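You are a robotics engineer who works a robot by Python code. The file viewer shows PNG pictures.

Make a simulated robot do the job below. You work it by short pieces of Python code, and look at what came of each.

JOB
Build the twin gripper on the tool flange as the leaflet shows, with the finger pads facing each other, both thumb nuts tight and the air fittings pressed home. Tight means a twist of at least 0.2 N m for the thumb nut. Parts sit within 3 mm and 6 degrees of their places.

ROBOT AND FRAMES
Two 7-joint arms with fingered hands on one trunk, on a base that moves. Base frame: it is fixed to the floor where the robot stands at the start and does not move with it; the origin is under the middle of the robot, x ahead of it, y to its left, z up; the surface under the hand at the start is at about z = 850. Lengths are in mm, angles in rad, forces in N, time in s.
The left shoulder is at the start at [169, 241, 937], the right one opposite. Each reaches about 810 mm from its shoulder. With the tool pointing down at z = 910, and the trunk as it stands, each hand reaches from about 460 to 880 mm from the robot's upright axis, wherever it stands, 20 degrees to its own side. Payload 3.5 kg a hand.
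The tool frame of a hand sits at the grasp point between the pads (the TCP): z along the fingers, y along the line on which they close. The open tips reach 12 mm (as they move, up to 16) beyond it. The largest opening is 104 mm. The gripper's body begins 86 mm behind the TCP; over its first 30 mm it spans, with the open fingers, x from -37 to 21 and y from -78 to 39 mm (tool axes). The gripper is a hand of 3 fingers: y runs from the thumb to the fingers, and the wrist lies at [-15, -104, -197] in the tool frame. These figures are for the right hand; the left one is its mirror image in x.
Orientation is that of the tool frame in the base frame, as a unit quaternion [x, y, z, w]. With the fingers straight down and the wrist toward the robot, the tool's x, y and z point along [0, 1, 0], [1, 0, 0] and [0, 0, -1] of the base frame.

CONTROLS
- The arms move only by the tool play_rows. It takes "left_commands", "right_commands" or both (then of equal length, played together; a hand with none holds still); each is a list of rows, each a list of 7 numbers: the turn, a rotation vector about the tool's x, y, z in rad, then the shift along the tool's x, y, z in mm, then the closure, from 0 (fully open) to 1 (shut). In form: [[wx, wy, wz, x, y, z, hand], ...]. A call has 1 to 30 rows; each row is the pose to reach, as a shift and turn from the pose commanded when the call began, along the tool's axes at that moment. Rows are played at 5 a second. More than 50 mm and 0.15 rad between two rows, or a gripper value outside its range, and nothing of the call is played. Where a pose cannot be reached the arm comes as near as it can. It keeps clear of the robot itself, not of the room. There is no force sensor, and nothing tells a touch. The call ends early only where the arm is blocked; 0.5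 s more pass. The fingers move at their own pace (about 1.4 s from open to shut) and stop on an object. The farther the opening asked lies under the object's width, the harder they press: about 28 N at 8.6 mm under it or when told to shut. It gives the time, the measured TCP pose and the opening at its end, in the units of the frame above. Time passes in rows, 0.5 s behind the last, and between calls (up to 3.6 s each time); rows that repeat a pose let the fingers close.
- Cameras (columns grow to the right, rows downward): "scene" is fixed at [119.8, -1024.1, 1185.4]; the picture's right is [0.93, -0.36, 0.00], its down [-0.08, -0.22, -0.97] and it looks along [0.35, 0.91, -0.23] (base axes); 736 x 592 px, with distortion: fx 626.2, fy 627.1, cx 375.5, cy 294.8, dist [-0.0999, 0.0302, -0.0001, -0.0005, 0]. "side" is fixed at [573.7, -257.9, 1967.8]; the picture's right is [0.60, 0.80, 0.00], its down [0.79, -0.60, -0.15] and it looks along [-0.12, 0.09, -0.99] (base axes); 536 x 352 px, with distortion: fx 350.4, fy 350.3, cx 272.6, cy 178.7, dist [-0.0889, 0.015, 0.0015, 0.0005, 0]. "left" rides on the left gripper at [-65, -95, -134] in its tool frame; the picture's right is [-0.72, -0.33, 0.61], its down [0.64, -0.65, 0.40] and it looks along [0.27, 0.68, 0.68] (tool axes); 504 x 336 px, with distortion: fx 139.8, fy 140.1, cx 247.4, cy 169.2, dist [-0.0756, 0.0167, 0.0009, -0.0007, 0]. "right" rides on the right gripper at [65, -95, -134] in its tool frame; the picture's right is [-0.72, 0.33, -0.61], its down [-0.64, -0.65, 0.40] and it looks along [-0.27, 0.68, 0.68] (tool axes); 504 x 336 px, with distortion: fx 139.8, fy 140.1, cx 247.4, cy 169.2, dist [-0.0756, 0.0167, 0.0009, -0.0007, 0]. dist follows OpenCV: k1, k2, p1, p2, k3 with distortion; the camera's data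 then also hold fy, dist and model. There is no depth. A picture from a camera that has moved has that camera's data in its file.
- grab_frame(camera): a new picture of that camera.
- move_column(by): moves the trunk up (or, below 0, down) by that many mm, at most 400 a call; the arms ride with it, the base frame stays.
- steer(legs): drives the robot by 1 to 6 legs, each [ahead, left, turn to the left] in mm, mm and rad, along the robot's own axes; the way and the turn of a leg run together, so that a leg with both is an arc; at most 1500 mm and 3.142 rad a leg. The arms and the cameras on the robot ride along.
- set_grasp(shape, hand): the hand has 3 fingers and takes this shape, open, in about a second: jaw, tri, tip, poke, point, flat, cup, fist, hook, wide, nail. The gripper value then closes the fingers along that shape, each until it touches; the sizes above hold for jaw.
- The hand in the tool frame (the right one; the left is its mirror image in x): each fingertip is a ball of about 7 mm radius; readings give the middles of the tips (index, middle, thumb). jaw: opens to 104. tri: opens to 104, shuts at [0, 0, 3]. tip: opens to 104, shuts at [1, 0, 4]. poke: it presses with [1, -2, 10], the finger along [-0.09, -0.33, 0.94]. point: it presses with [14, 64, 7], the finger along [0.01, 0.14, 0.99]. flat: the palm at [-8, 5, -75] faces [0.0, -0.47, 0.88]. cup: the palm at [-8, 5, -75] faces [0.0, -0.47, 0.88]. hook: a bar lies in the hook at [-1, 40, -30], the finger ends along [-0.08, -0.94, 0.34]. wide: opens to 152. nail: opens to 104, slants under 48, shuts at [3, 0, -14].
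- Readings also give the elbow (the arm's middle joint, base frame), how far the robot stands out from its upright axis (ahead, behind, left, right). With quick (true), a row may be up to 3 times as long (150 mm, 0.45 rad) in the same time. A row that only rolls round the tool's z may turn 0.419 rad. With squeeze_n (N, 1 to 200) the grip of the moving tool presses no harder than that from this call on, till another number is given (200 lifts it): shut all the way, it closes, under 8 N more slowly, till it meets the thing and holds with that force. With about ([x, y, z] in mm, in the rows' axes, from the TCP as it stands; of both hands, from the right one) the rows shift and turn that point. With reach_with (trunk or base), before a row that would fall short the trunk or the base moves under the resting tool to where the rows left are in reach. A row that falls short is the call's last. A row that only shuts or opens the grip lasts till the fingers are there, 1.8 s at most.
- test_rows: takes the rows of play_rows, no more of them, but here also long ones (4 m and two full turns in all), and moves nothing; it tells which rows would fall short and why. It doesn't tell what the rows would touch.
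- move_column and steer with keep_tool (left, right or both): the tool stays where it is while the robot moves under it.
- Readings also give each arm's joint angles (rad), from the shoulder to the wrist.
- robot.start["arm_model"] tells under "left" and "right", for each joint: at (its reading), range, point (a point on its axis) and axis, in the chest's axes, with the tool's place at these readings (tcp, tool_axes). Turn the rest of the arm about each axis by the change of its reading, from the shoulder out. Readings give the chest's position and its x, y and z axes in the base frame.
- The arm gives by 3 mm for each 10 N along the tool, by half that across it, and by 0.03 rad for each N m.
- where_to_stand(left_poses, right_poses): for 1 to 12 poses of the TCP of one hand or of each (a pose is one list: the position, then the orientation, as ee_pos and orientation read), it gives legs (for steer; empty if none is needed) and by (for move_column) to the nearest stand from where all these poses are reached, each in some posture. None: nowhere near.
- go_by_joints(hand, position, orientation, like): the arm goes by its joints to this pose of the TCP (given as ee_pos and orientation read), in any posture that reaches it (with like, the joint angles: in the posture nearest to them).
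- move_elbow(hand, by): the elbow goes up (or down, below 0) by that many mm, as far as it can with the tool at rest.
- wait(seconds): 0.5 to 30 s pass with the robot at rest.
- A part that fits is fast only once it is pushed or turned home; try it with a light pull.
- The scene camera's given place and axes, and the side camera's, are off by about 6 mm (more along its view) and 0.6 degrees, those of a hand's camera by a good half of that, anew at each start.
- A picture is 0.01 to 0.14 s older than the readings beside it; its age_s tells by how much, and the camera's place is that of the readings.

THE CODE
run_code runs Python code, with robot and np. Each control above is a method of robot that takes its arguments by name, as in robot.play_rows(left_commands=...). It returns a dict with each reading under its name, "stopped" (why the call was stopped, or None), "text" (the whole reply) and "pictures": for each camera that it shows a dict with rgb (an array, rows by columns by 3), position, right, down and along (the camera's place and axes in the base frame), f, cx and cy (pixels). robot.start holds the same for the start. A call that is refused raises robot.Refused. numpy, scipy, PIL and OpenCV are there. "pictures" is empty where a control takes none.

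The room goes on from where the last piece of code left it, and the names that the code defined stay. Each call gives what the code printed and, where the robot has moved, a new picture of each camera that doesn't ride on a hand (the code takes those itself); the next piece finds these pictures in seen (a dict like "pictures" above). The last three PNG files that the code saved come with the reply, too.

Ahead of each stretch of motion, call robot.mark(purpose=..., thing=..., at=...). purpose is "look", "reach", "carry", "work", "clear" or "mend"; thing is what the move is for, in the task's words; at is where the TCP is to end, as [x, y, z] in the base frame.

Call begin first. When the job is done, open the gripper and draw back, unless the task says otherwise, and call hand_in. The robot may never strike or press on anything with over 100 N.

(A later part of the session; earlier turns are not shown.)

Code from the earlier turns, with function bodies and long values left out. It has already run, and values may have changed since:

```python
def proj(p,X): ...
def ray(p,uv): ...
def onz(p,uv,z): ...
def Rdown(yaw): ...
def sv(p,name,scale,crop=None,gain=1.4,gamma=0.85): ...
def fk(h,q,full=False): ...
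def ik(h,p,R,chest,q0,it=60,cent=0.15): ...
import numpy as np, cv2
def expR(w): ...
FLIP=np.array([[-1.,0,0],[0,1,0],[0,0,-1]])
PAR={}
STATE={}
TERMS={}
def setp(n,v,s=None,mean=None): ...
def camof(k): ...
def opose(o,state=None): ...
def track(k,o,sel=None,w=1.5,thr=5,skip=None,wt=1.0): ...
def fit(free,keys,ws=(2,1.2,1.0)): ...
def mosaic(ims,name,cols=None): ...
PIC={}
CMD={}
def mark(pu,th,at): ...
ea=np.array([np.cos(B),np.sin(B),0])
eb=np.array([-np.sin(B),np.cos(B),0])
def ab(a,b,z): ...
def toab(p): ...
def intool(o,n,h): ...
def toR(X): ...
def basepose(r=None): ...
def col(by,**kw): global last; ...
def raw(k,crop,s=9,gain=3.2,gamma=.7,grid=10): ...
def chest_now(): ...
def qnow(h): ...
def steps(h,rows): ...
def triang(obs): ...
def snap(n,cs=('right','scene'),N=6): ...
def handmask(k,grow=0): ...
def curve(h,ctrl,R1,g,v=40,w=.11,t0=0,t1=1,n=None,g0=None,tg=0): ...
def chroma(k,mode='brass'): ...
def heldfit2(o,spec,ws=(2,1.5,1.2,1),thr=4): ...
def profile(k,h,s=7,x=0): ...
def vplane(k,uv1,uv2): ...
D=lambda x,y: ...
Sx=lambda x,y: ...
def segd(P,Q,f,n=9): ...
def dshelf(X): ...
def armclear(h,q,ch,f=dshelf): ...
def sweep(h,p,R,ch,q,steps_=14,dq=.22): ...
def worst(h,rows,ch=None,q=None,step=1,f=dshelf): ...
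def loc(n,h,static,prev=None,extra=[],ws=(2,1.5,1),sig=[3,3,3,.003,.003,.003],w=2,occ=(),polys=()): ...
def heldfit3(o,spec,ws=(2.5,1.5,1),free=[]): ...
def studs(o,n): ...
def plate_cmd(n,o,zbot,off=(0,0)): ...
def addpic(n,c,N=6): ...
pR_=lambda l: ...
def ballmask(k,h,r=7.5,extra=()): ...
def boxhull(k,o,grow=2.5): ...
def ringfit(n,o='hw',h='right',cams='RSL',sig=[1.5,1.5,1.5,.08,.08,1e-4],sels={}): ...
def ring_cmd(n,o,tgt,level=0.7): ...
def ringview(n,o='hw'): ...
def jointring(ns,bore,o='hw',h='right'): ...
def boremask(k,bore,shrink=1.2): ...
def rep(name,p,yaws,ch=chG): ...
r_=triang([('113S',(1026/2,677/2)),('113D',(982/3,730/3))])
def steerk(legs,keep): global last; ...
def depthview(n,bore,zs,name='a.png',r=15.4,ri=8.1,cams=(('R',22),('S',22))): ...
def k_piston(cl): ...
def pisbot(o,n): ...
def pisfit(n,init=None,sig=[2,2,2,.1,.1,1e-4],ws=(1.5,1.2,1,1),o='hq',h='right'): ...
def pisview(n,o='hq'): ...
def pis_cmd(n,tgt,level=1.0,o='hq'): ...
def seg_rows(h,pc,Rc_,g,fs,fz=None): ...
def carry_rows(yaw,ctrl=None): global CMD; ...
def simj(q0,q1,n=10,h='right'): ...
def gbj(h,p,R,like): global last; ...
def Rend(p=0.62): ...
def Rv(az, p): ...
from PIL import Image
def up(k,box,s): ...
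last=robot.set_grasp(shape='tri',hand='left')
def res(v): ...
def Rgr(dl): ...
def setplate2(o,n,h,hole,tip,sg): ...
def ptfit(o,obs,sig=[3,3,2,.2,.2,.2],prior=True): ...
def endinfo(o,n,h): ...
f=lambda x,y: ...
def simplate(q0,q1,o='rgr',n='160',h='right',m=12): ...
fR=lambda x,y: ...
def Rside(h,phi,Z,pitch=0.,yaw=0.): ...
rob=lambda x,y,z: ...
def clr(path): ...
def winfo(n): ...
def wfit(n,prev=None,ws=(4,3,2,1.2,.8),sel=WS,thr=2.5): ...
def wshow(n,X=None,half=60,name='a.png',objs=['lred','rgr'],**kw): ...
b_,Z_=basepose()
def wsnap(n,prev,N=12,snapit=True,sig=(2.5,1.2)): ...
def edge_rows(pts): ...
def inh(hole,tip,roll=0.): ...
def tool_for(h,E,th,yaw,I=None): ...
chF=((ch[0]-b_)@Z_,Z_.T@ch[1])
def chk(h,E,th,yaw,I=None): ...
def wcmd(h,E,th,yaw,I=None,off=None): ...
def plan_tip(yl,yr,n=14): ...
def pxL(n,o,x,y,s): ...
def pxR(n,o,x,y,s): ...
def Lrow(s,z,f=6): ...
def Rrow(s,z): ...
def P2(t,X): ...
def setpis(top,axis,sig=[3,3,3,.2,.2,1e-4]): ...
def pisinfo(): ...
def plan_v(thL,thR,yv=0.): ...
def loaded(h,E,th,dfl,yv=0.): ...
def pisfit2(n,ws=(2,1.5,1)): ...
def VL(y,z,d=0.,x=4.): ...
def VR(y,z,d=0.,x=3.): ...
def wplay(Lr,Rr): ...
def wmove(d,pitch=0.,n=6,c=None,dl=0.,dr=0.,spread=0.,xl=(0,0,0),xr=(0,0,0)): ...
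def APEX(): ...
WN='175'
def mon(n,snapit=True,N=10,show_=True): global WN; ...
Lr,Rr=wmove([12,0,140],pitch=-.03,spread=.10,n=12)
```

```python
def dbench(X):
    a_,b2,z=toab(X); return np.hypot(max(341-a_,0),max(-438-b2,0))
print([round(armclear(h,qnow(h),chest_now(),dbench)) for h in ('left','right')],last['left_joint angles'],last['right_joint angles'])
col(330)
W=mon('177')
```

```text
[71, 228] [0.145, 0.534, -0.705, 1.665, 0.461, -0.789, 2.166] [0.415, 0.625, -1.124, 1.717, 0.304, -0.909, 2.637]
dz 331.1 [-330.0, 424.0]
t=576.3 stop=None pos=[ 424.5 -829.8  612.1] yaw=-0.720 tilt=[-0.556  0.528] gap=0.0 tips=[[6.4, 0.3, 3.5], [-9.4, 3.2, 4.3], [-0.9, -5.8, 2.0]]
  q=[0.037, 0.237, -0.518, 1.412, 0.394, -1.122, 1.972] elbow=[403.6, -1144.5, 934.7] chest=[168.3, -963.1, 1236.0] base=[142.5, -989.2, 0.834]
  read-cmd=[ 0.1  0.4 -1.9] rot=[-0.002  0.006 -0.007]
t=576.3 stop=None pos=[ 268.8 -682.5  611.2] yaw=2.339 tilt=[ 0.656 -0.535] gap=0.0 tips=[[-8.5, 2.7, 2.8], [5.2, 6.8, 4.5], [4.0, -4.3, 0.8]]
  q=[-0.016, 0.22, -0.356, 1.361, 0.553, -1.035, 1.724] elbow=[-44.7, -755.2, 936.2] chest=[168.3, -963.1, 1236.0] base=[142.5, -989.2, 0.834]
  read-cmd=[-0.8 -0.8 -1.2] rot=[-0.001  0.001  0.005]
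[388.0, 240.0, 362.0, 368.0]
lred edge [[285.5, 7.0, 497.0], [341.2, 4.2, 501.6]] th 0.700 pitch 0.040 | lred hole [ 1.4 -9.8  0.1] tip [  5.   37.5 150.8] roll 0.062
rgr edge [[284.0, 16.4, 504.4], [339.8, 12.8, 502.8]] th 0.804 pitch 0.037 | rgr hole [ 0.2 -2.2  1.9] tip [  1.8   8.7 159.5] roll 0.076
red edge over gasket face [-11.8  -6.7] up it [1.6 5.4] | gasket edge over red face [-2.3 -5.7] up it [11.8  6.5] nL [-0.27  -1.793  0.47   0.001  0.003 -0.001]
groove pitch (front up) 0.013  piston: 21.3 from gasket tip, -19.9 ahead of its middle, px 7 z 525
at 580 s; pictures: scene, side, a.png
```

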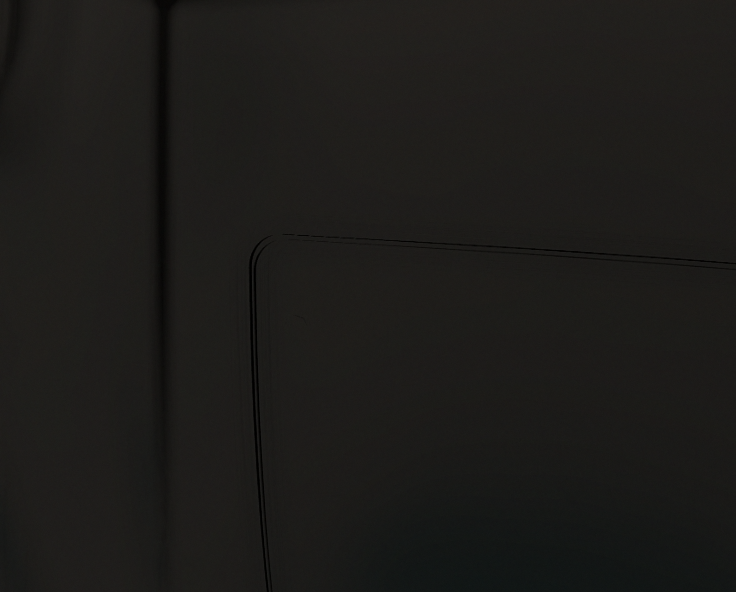

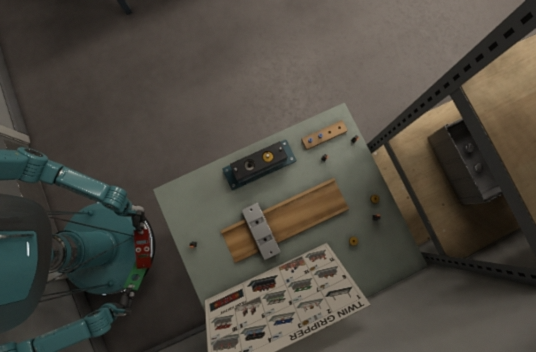

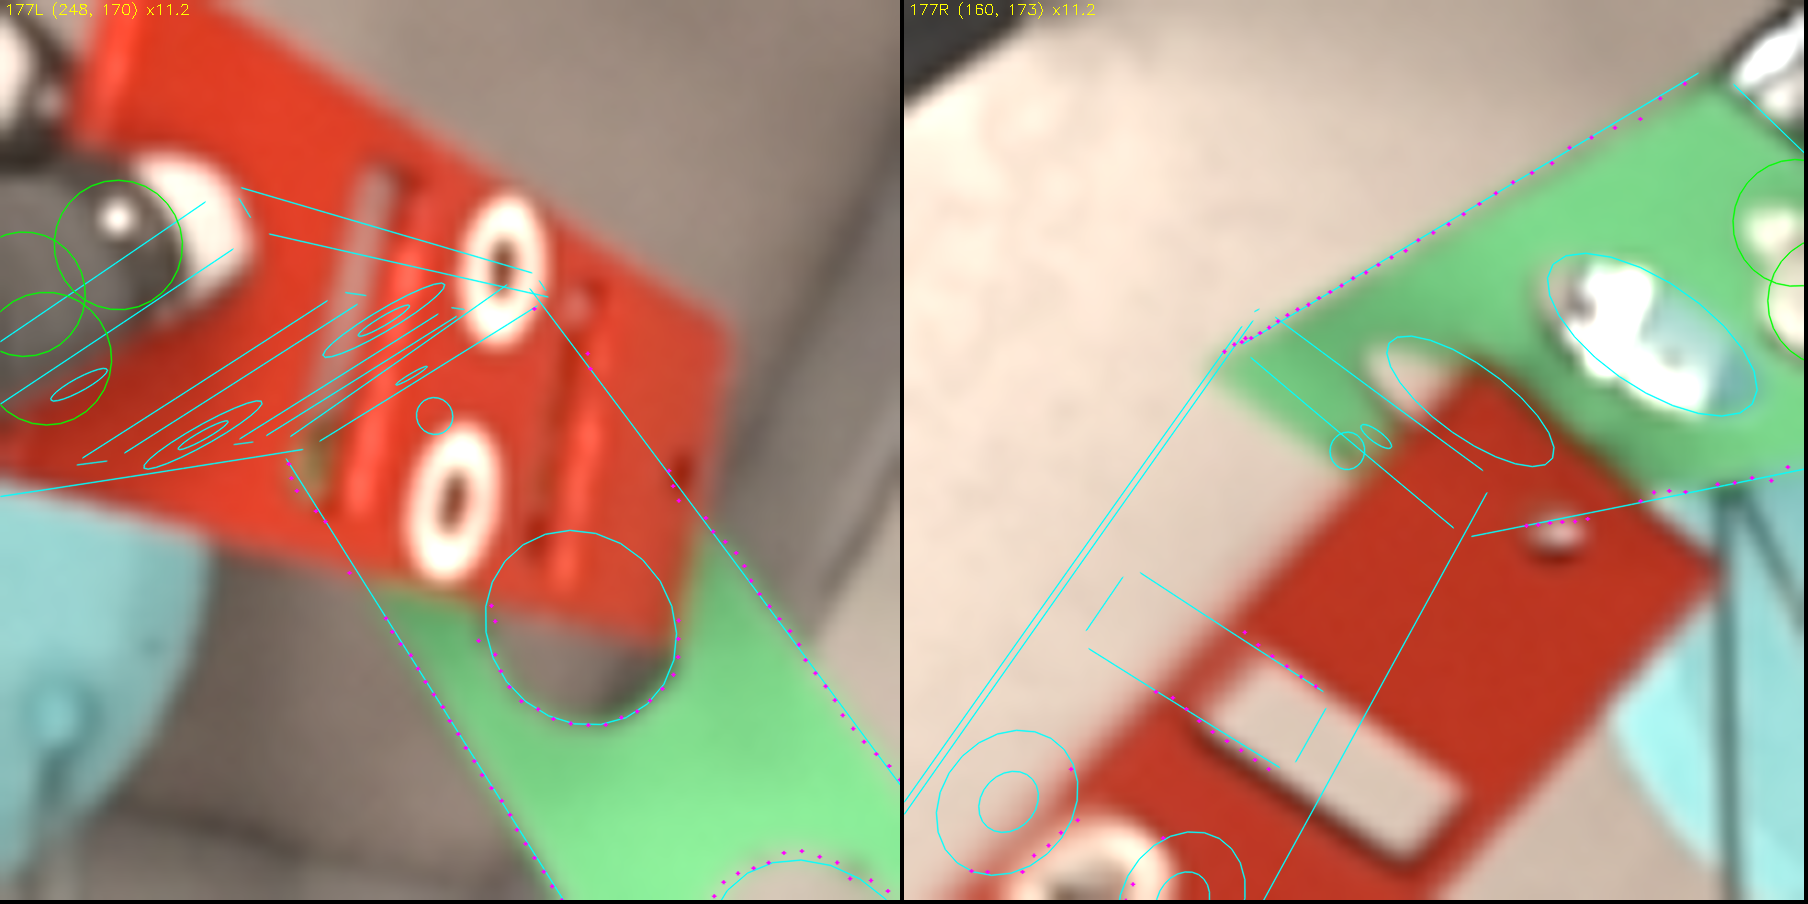

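```python
r_=robot.grab_frame(camera='left'); print(r_['time'],r_['left_fingertips'],r_['right_fingertips'])
snap('178',('right','left','side'),N=10)
Image.fromarray(sv(PIC['178R'],None,3,None,1.6,.8)).save('b.png'); Image.fromarray(sv(PIC['178L'],None,3,None,1.6,.8)).save('c.png'); Image.fromarray(sv(PIC['178D'],None,3,None,1.6,.8)).save('a.png')
```

```text
Traceback (most recent call last):
  File "code385", line 1, in <module>
    r_=robot.grab_frame(camera='left'); print(r_['time'],r_['left_fingertips'],r_['right_fingertips'])
                                              ~~^^^^^^^^
KeyError: 'time'
at 580 s; pictures: none, as the robot has not moved
```

```python
snap('178',('right','left','side'),N=10)
Image.fromarray(sv(PIC['178R'],None,3,None,1.6,.8)).save('b.png'); Image.fromarray(sv(PIC['178L'],None,3,None,1.6,.8)).save('c.png'); Image.fromarray(sv(PIC['178D'],None,3,None,1.6,.8)).save('a.png')
```

```text
at 580 s; pictures: b.png, c.png, a.png
```

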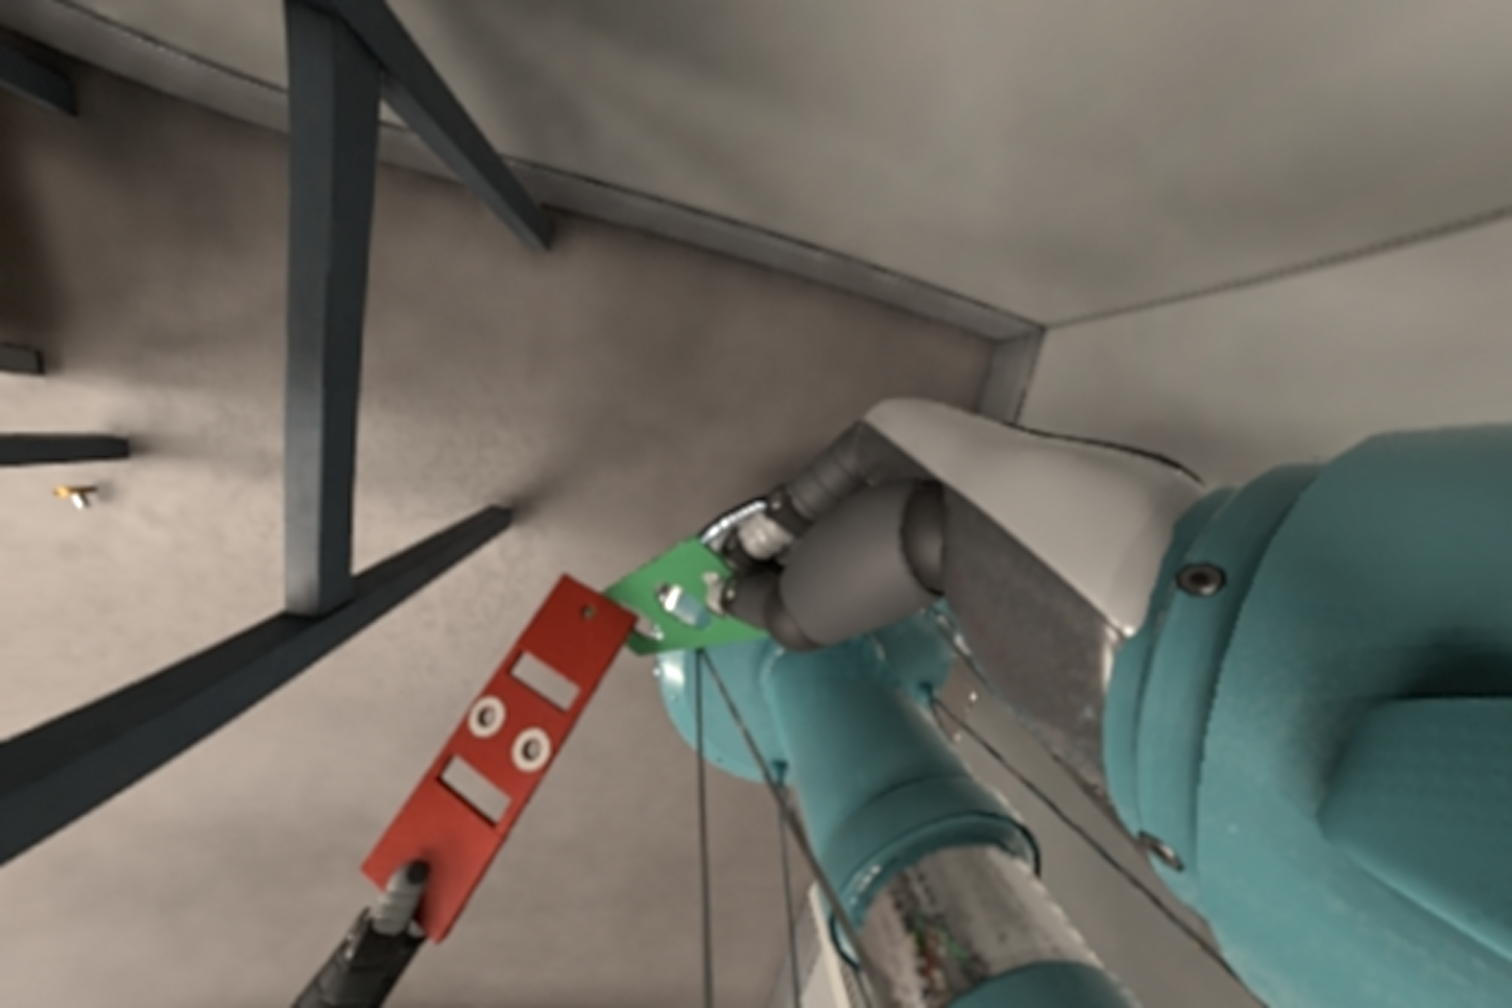

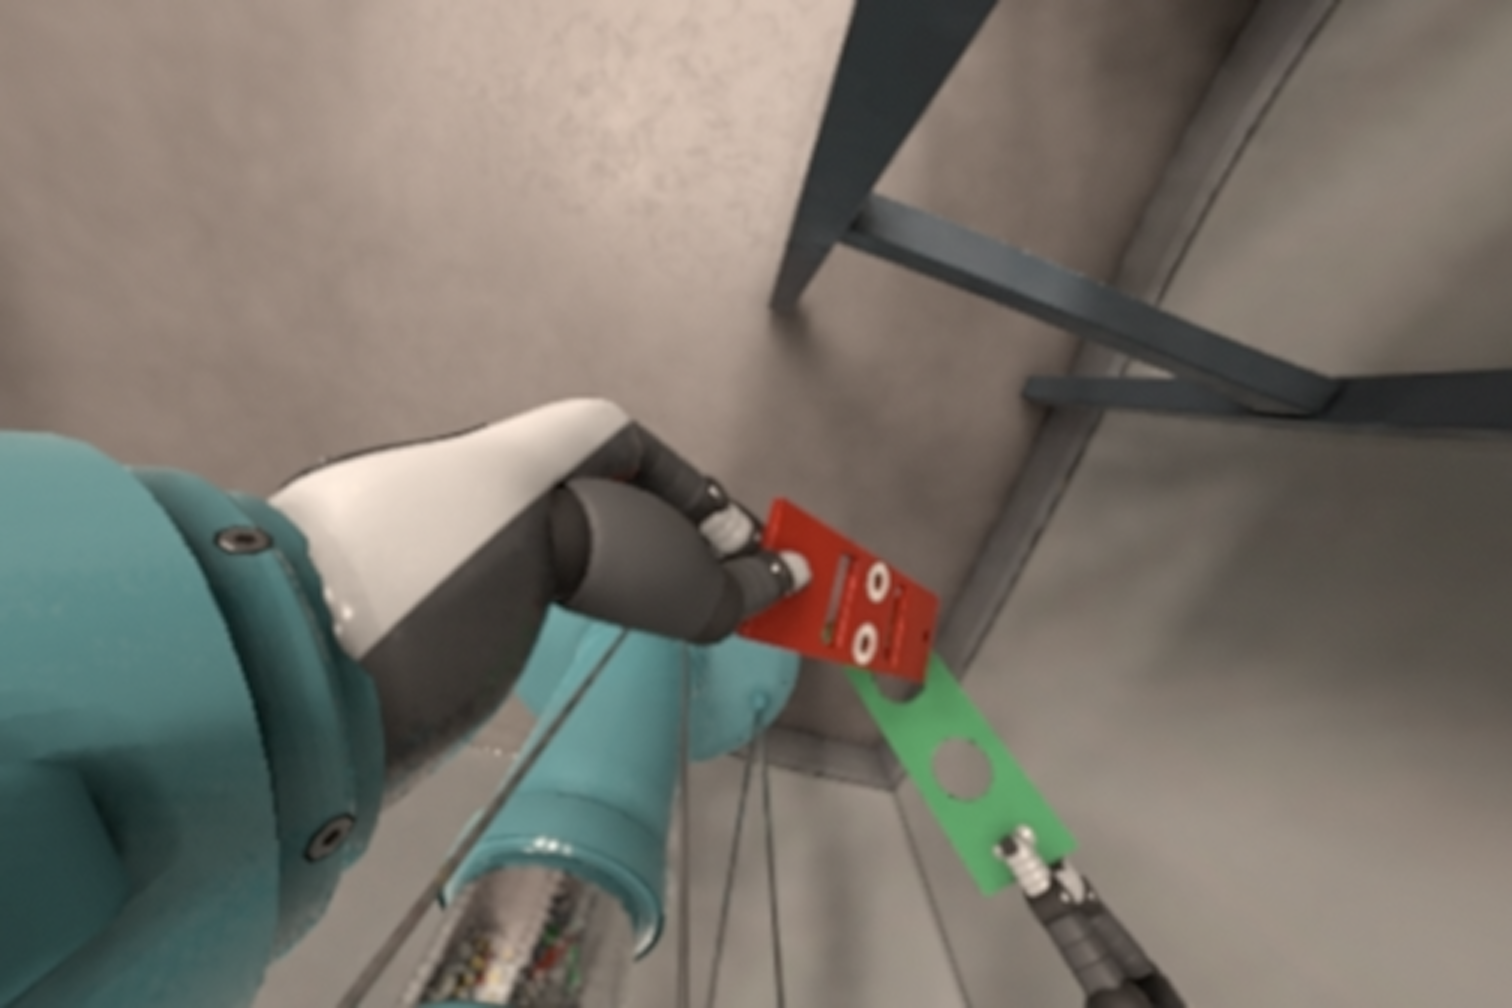

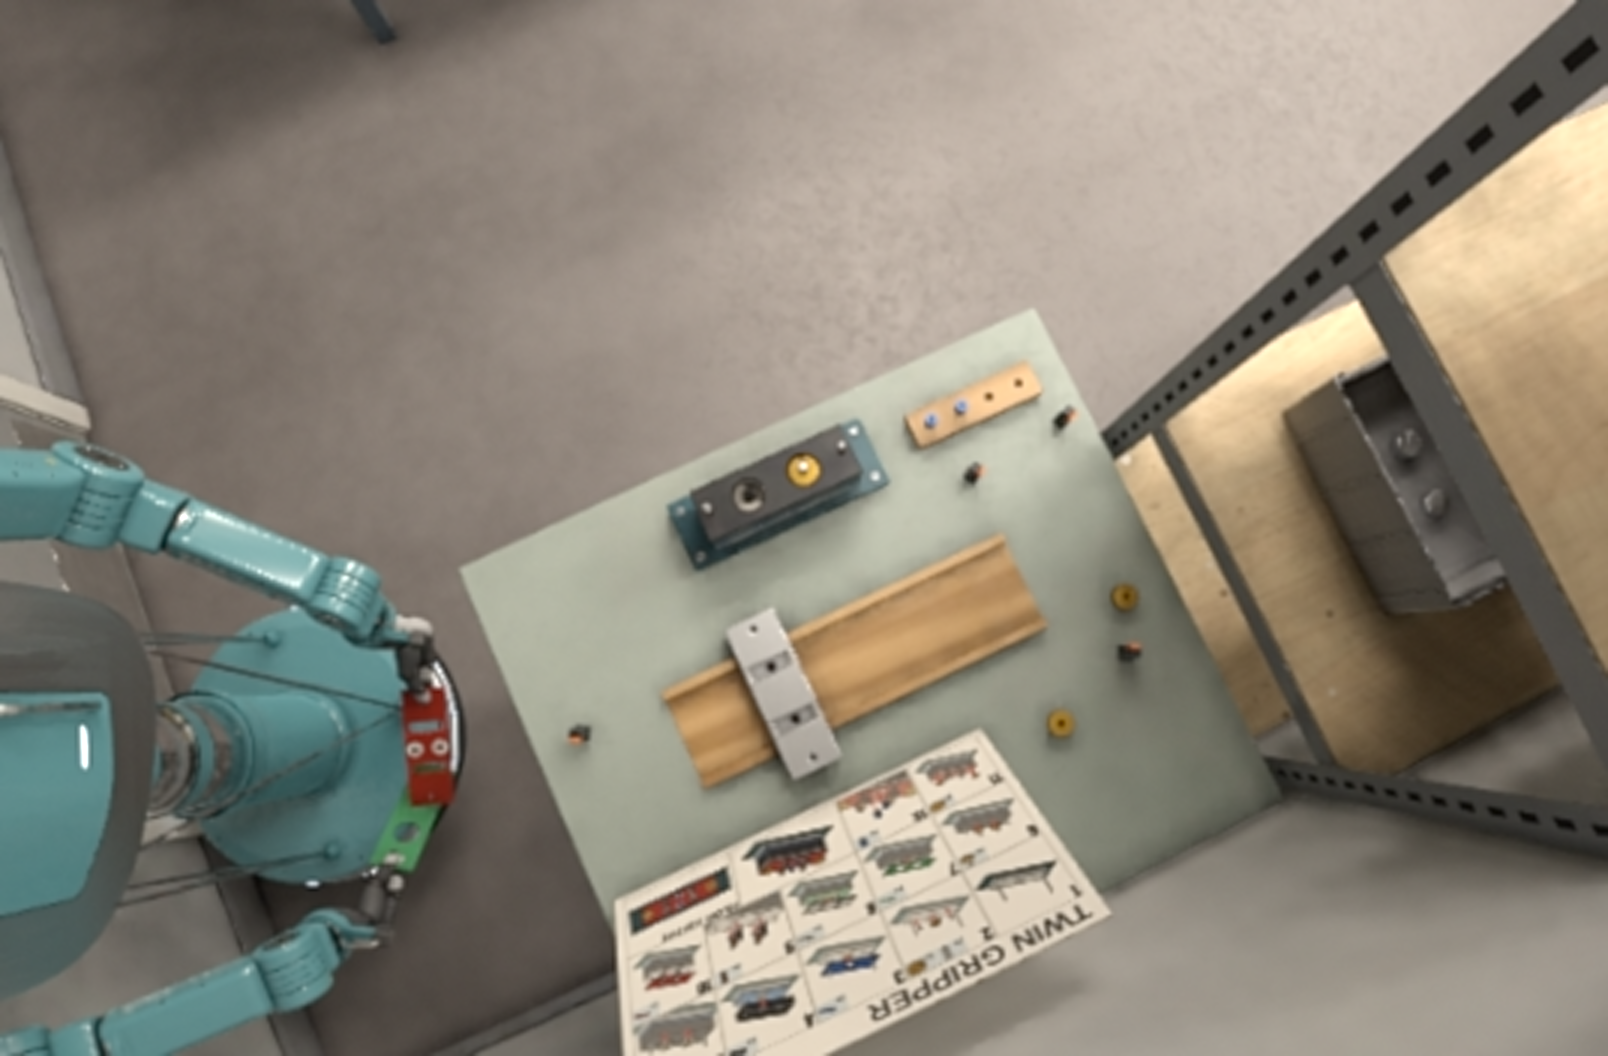

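```python
c=camof('178R')
for nm,uv,z in (('piston',(76,493),14),('legFL',(130,450),2),('shelfpost',(42,362),2),('legFR',(512,517),2),('legBR',(548,248),2),('legBL',(75,112),2)): print(nm,toab(onz(c,[fR(*uv)],z)[0]).round())
print('bar',toab(triang([('178R',fR(288,610)),('178L',fR(872,195))])).round(),toab(triang([('178R',fR(352,595)),('178L',fR(835,238))])).round())
mosaic([raw('178R',(10,145,50,185),22,1.6,grid=5)],'a.png')
PAR['n:178:left'][:]=[0,-2,0,0,.004,0]; PAR['n:178:right'][:]=0
setplate2('lred','178','left',[0,-3.5,1.5],[0,-15,158],1)
ptfit('lred',[('178L',(0,16,0),fR(877,581)),('178L',(0,-16,0),fR(864,644)),('178L',(85,28,0),fR(940,600)),('178L',(85,-28,0),fR(922,683)),('178R',(0,16,0),fR(486,716)),('178R',(0,-16,0),fR(531,749)),('178R',(73,0,0),fR(588,612)),('178R',(85,-28,0),fR(637,616)),('178R',(85,28,0),fR(566,574))],sig=[20,20,20,1,1,1])
endinfo('lred','178','left'); print(last['left_fingertips'])
r_=robot.test_rows(left_commands=[[0,0,0,0,0,0,1]]); print(r_['text'][:1500])
```

```text
piston [312. 264.  14.]
legFL [396. 207.   2.]
shelfpost [513. 294.   2.]
legFR [ 402. -414.    2.]
legBR [ 865. -411.    2.]
legBL [865. 210.   2.]
bar [ 424. -387.  426.] [ 415. -402.  371.]
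lred [ 16.832  -3.803 -73.617   1.147   0.988  -0.853] [-0.3  2.7 -2.5  1.1 -2.3  2.2 -3.5  3.3  0.3 -1.7 -2.8 -2.6 -2.2 -1.1 -2.8 -2.  -2.1  0.   0.8  0.3  0.  -0.4  1.   0.7]
lred hole [-13.8  -1.    0.7] tip [-20.4  -7.1 158.5] roll -0.653
[[-8.5, 2.7, 2.8], [5.2, 6.8, 4.5], [4.0, -4.3, 0.8]]
every row is in reach
left fingertips at the last pose, as now bent (base frame): [[275.0, -678.0, 607.0], [262.0, -691.0, 620.0], [281.0, -674.0, 614.0]]
at 580 s; pictures: scene, side, a.png
```

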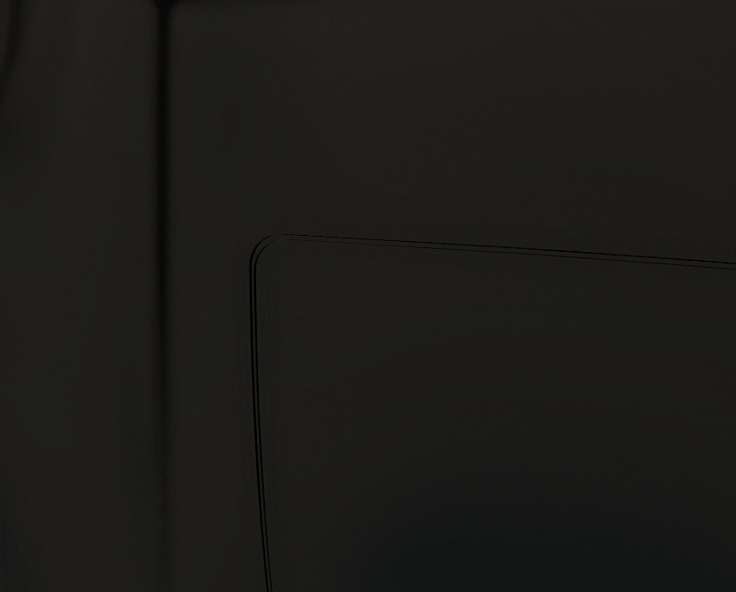

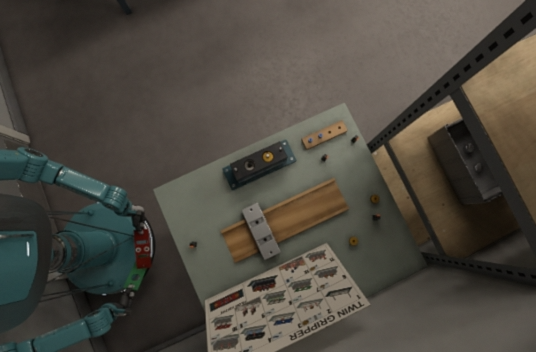

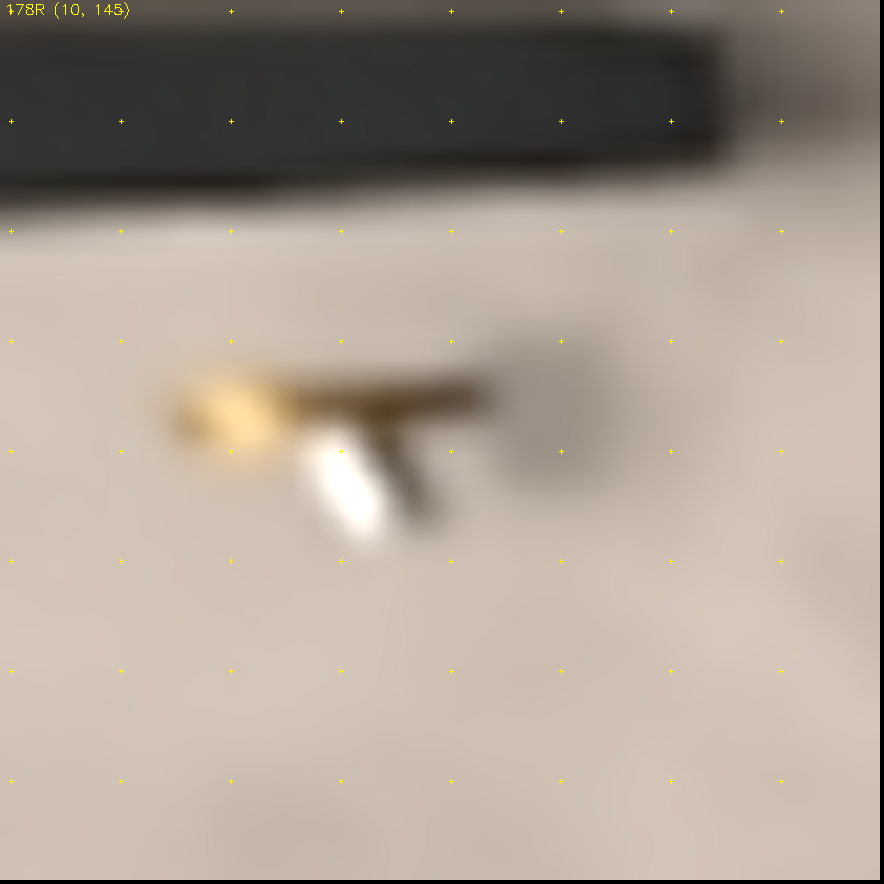

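```python
b_,Z_=basepose()
mark('mend','fallen piston',ab(312,264,130))
Lr=curve('left',[rob(318,150,615)],Rside('left',.5,Z_),1.,n=8)
Rr=curve('right',[rob(318,-140,612)],Rside('right',.35,Z_),1.,n=8)
print(steps('left',Lr),steps('right',Rr))
wplay(Lr,Rr)
snap('179',('right','left'),N=3)
Image.fromarray(sv(PIC['179R'],None,3,None,1.6,.8)).save('b.png'); Image.fromarray(sv(PIC['179L'],None,3,None,1.6,.8)).save('c.png')
```

```text
(np.float64(5.326171153930247), np.float64(0.07307679979101016)) (np.float64(5.737014588182608), np.float64(0.07453142473673696))
t 582.5 L [[-5.3, -7.3, -1.2], [9.6, -10.2, -5.4], [-15.4, 17.6, -7.9]] R [[7.6, 2.0, 3.8], [-7.6, 1.0, 2.8], [1.2, -4.8, 0.7]] [[0.3, -0.8, -1.0], [1.2, 0.1, 1.2]]
at 582 s; pictures: scene, side, b.png, c.png
```

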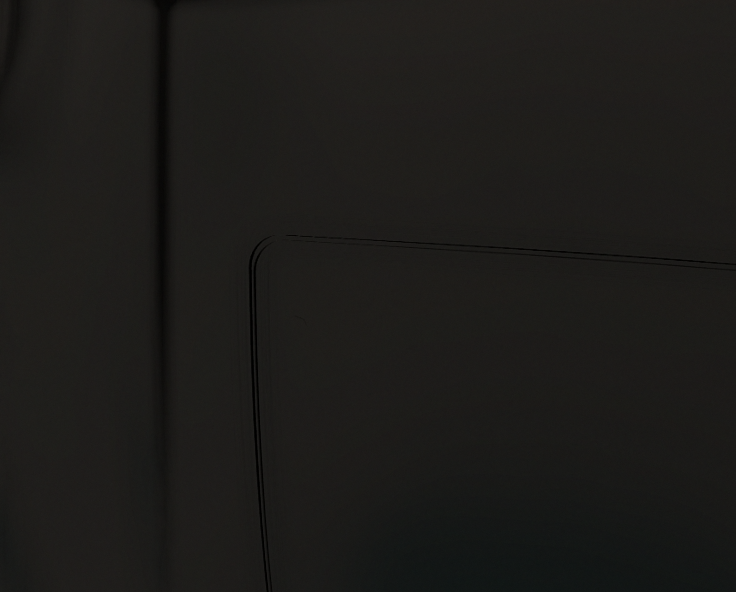

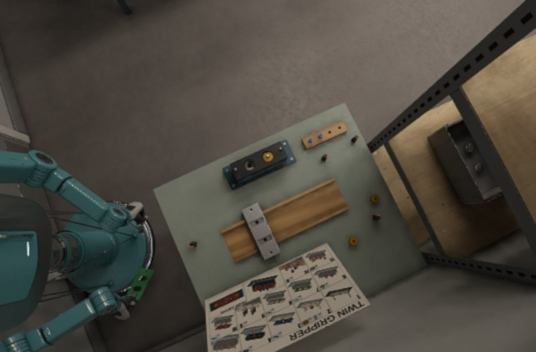

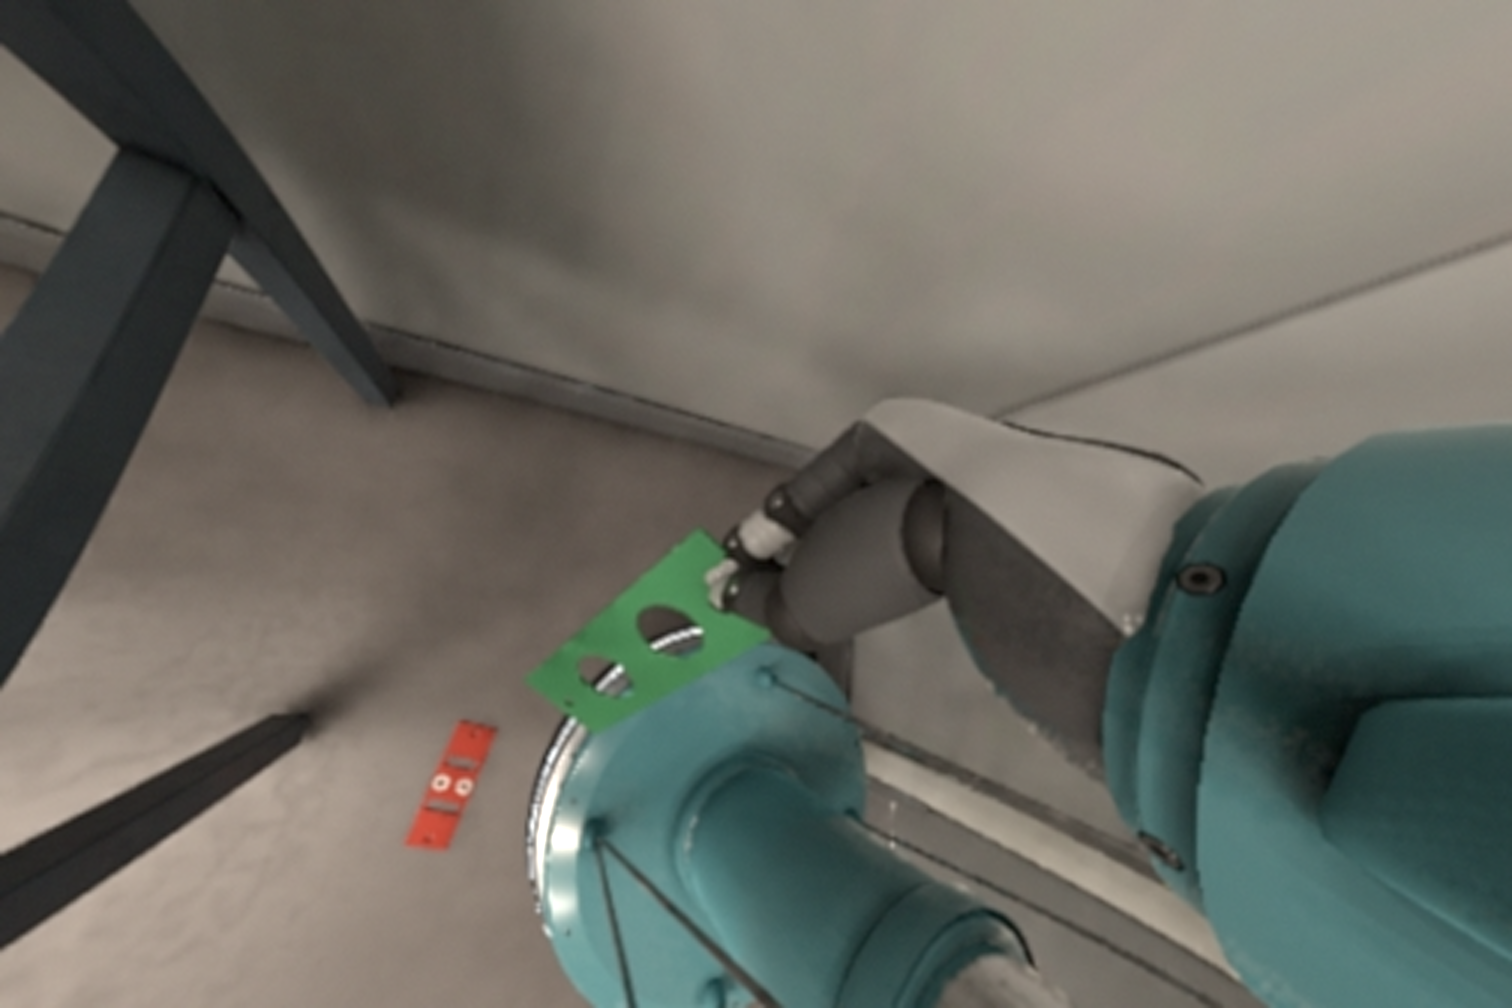

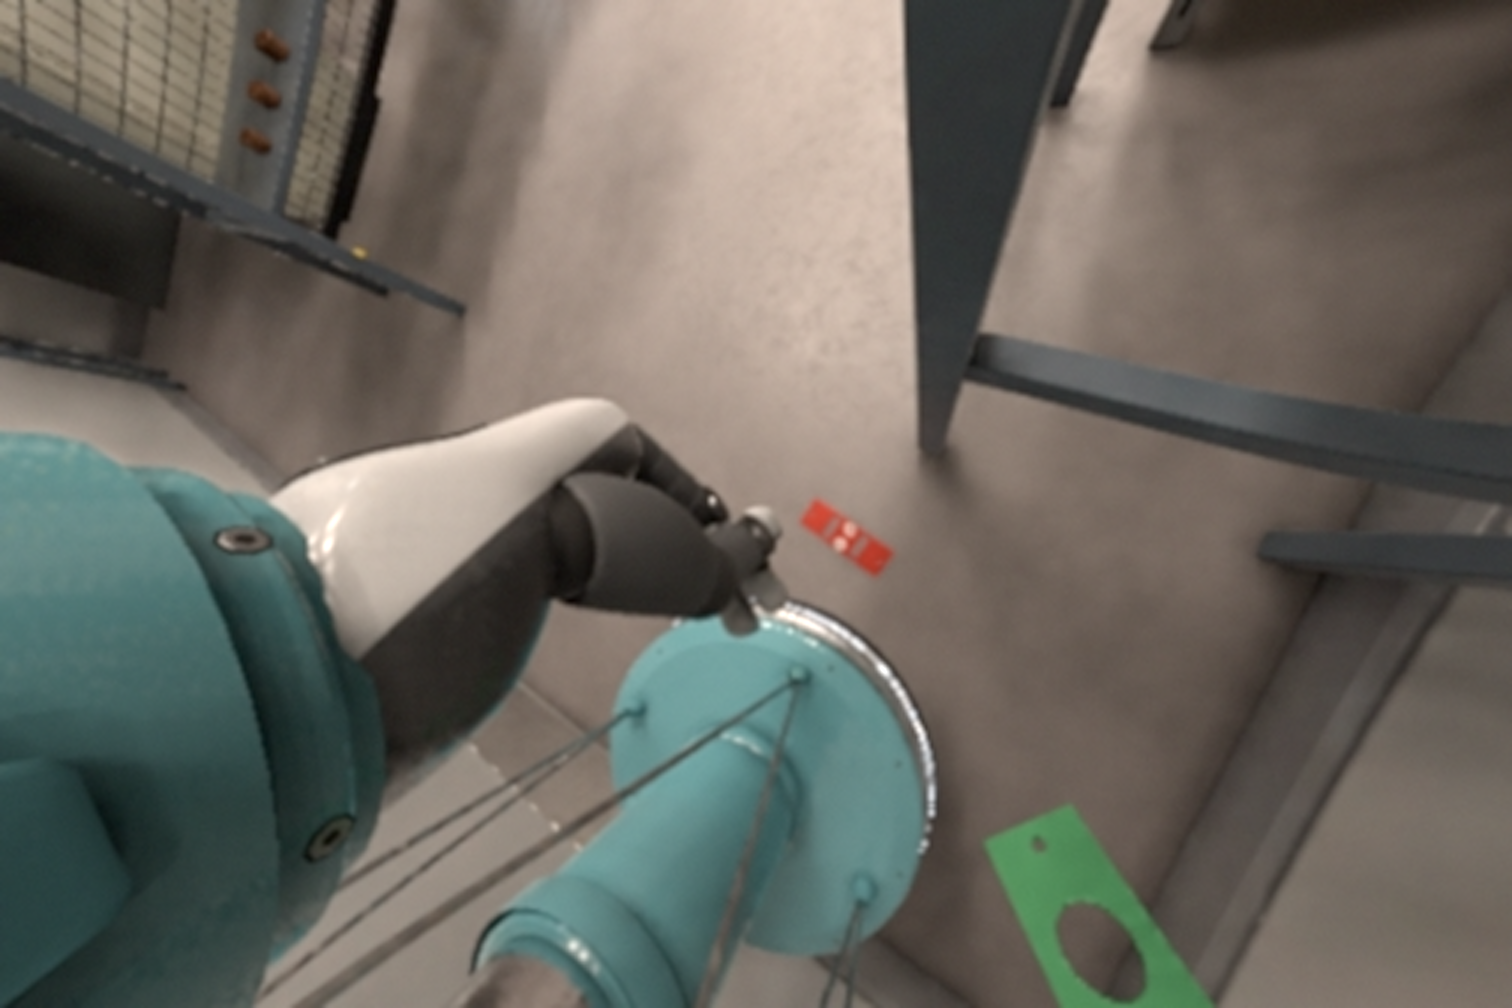

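```python
c=camof('179R'); 
P4=[onz(c,[fR(*uv)],5)[0] for uv in ((462,720),(497,728),(449,850),(406,847))]; print([toab(p).round().tolist() for p in P4])
mosaic([raw('162L',(190,0,330,80),7,2.2,grid=10),raw('179L',(330,0,460,70),7,2.2,grid=10)],'a.png')
print([k for k in PIC if k[-1] in 'LR' and PIC[k]['position'][2]<800])
```

```text
[[408.0, -599.0, 5.0], [396.0, -648.0, 5.0], [228.0, -612.0, 5.0], [238.0, -558.0, 5.0]]
['52R', '52L', '53R', '53L', '54R', '54L', '55R', '55L', '56R', '56L', '57R', '57L', '58R', '58L', '59R', '59L', '60R', '60L', '162R', '162L', '163R', '163L', '164R', '164L', '165R', '165L', '166R', '166L', '167R', '167L', '168R', '168L', '169R', '169L', '170R', '170L', '171R', '171L', '172R', '172L', '173R', '173L', '174R', '174L', '175R', '175L', '176R', '176L', '177R', '177L', '178R', '178L', '179R', '179L']
at 582 s; pictures: a.png
```

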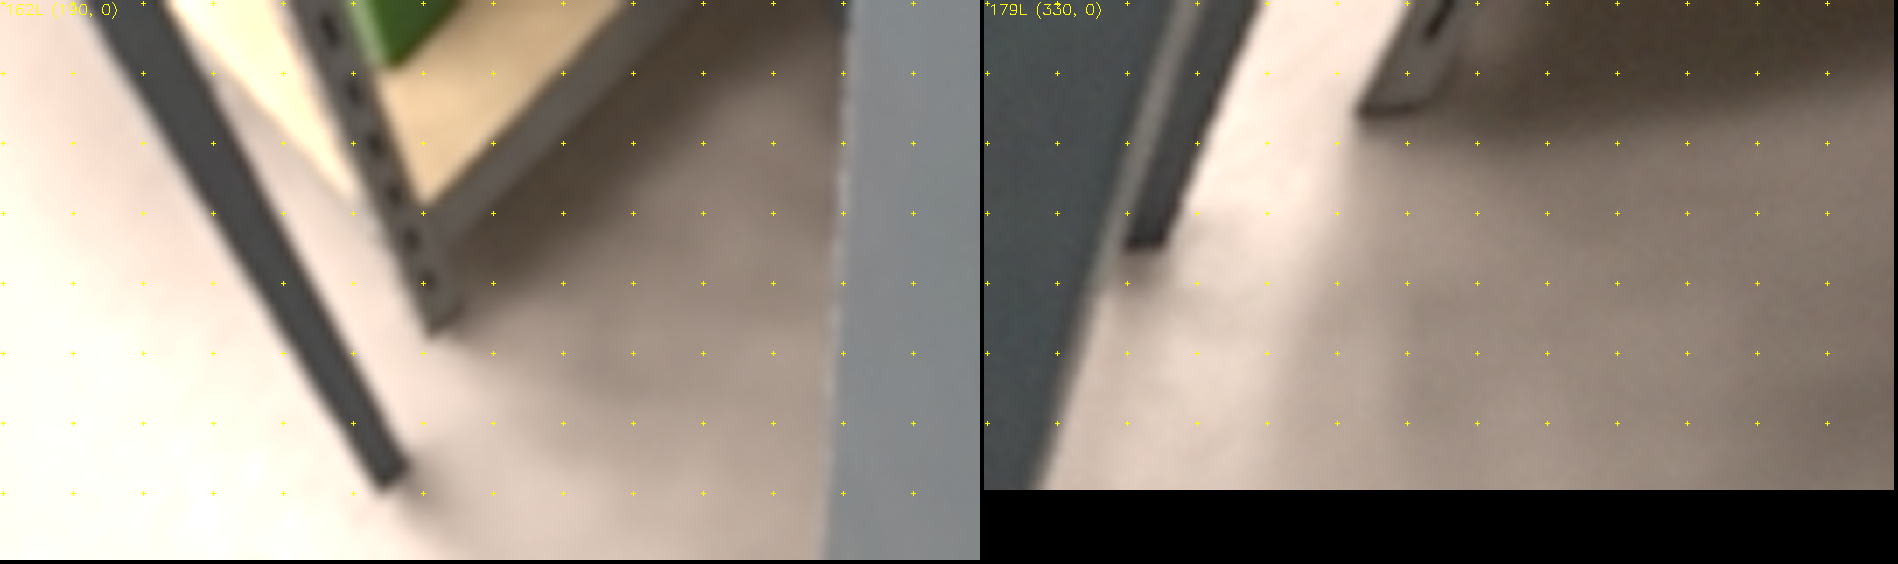

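```python
c=camof('162L'); foot=onz(c,[(190+460/7-.5,318/7-.5)],0)[0]; print('post foot',toab(foot).round(),toab(onz(c,[(190+432/7-.5,338/7-.5)],0)[0]).round())
def onb(c,uv,bv):
    d=ray(c,np.array([uv]))[0]; o=c['position']; return o+d*((bv-o@eb)/(d@eb))
for nm,(x,y) in dict(top=(428,205),top2=(620,0),bot=(447,245),bot2=(700,0)).items(): print(nm,toab(onb(c,(190+x/7-.5,y/7-.5),toab(foot)[1])).round())
c=camof('162R'); print('baseboard top',[toab(c['position']+ (lambda d:d*((930-c['position']@ea)/(d@ea)))(ray(c,np.array([fR(*uv)]))[0])).round().tolist() for uv in ((100,205),(400,112),(100,310))])
print('shoulder low',fk('left',np.zeros(7),True)[2][:3]@chF[1].T+chF[0])
for h,s in (('left',1),):
  for x,y in ((169,260),(230,240),(300,120),(300,50),(380,200),(420,240),(450,200)):
    best=None
    for z in range(200,60,-5):
        sh=np.array([169,241,905.]); d=np.array([x,y,z])-sh; d/=np.linalg.norm(d)
        # hand axis along the arm
        ax=np.array([-15,104,197.])/223; R0=Rdown(0); w=np.cross(R0@ax,d); R=expR(w/np.linalg.norm(w)*np.arccos((R0@ax)@d))@R0
        q,e,mm,P_=ik(h,np.array([x,y,z],float),R,chF,[.4,0,-.7,.5,-.2,-.3,1.],60,.02)
        if e<2: best=(z,q.round(2))
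        else: break
    print(x,y,best)
```

```text
post foot [526. 291.   0.] [499. 296.   0.]
top [534. 291. 100.]
top2 [712. 291. 105.]
bot [537. 291.  62.]
bot2 [776. 291.  58.]
baseboard top [[930.0, -627.0, 113.0], [930.0, -964.0, 119.0], [930.0, -527.0, 2.0]]
shoulder low [[186.719 171.724 896.94 ]
 [186.719 238.724 896.94 ]
 [143.96  238.706 817.231]]
169 260 (90, array([ 0.38,  0.09, -0.64,  0.22, -1.61, -0.17,  2.24]))
230 240 (90, array([ 0.46,  0.06, -0.67,  0.2 , -1.62, -0.17,  2.27]))
300 120 (110, array([ 0.46, -0.07, -0.46,  0.39, -1.22, -0.15,  1.61]))
300 50 (120, array([ 0.55, -0.17, -0.73,  0.21, -1.56, -0.17,  2.21]))
380 200 (115, array([ 0.62,  0.02, -0.57,  0.27, -1.53, -0.16,  2.07]))
420 240 (125, array([ 0.66,  0.07, -0.51,  0.27, -1.59, -0.15,  2.08]))
450 200 (135, array([ 0.73,  0.02, -0.61,  0.23, -1.63, -0.16,  2.21]))
at 582 s; pictures: none, as the robot has not moved
```

```python
import inspect
snap('180',('right','left','scene','side'),N=3)
mosaic([sv(PIC['180S'],None,1.3,None,1.2,.85),sv(PIC['180D'],None,1.8,None,1.2,.85)],'a.png')
mosaic([sv(PIC['180L'],None,1.9,None,1.6,.8),sv(PIC['180R'],None,1.9,None,1.6,.8)],'b.png')
```

```text
at 582 s; pictures: a.png, b.png
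```

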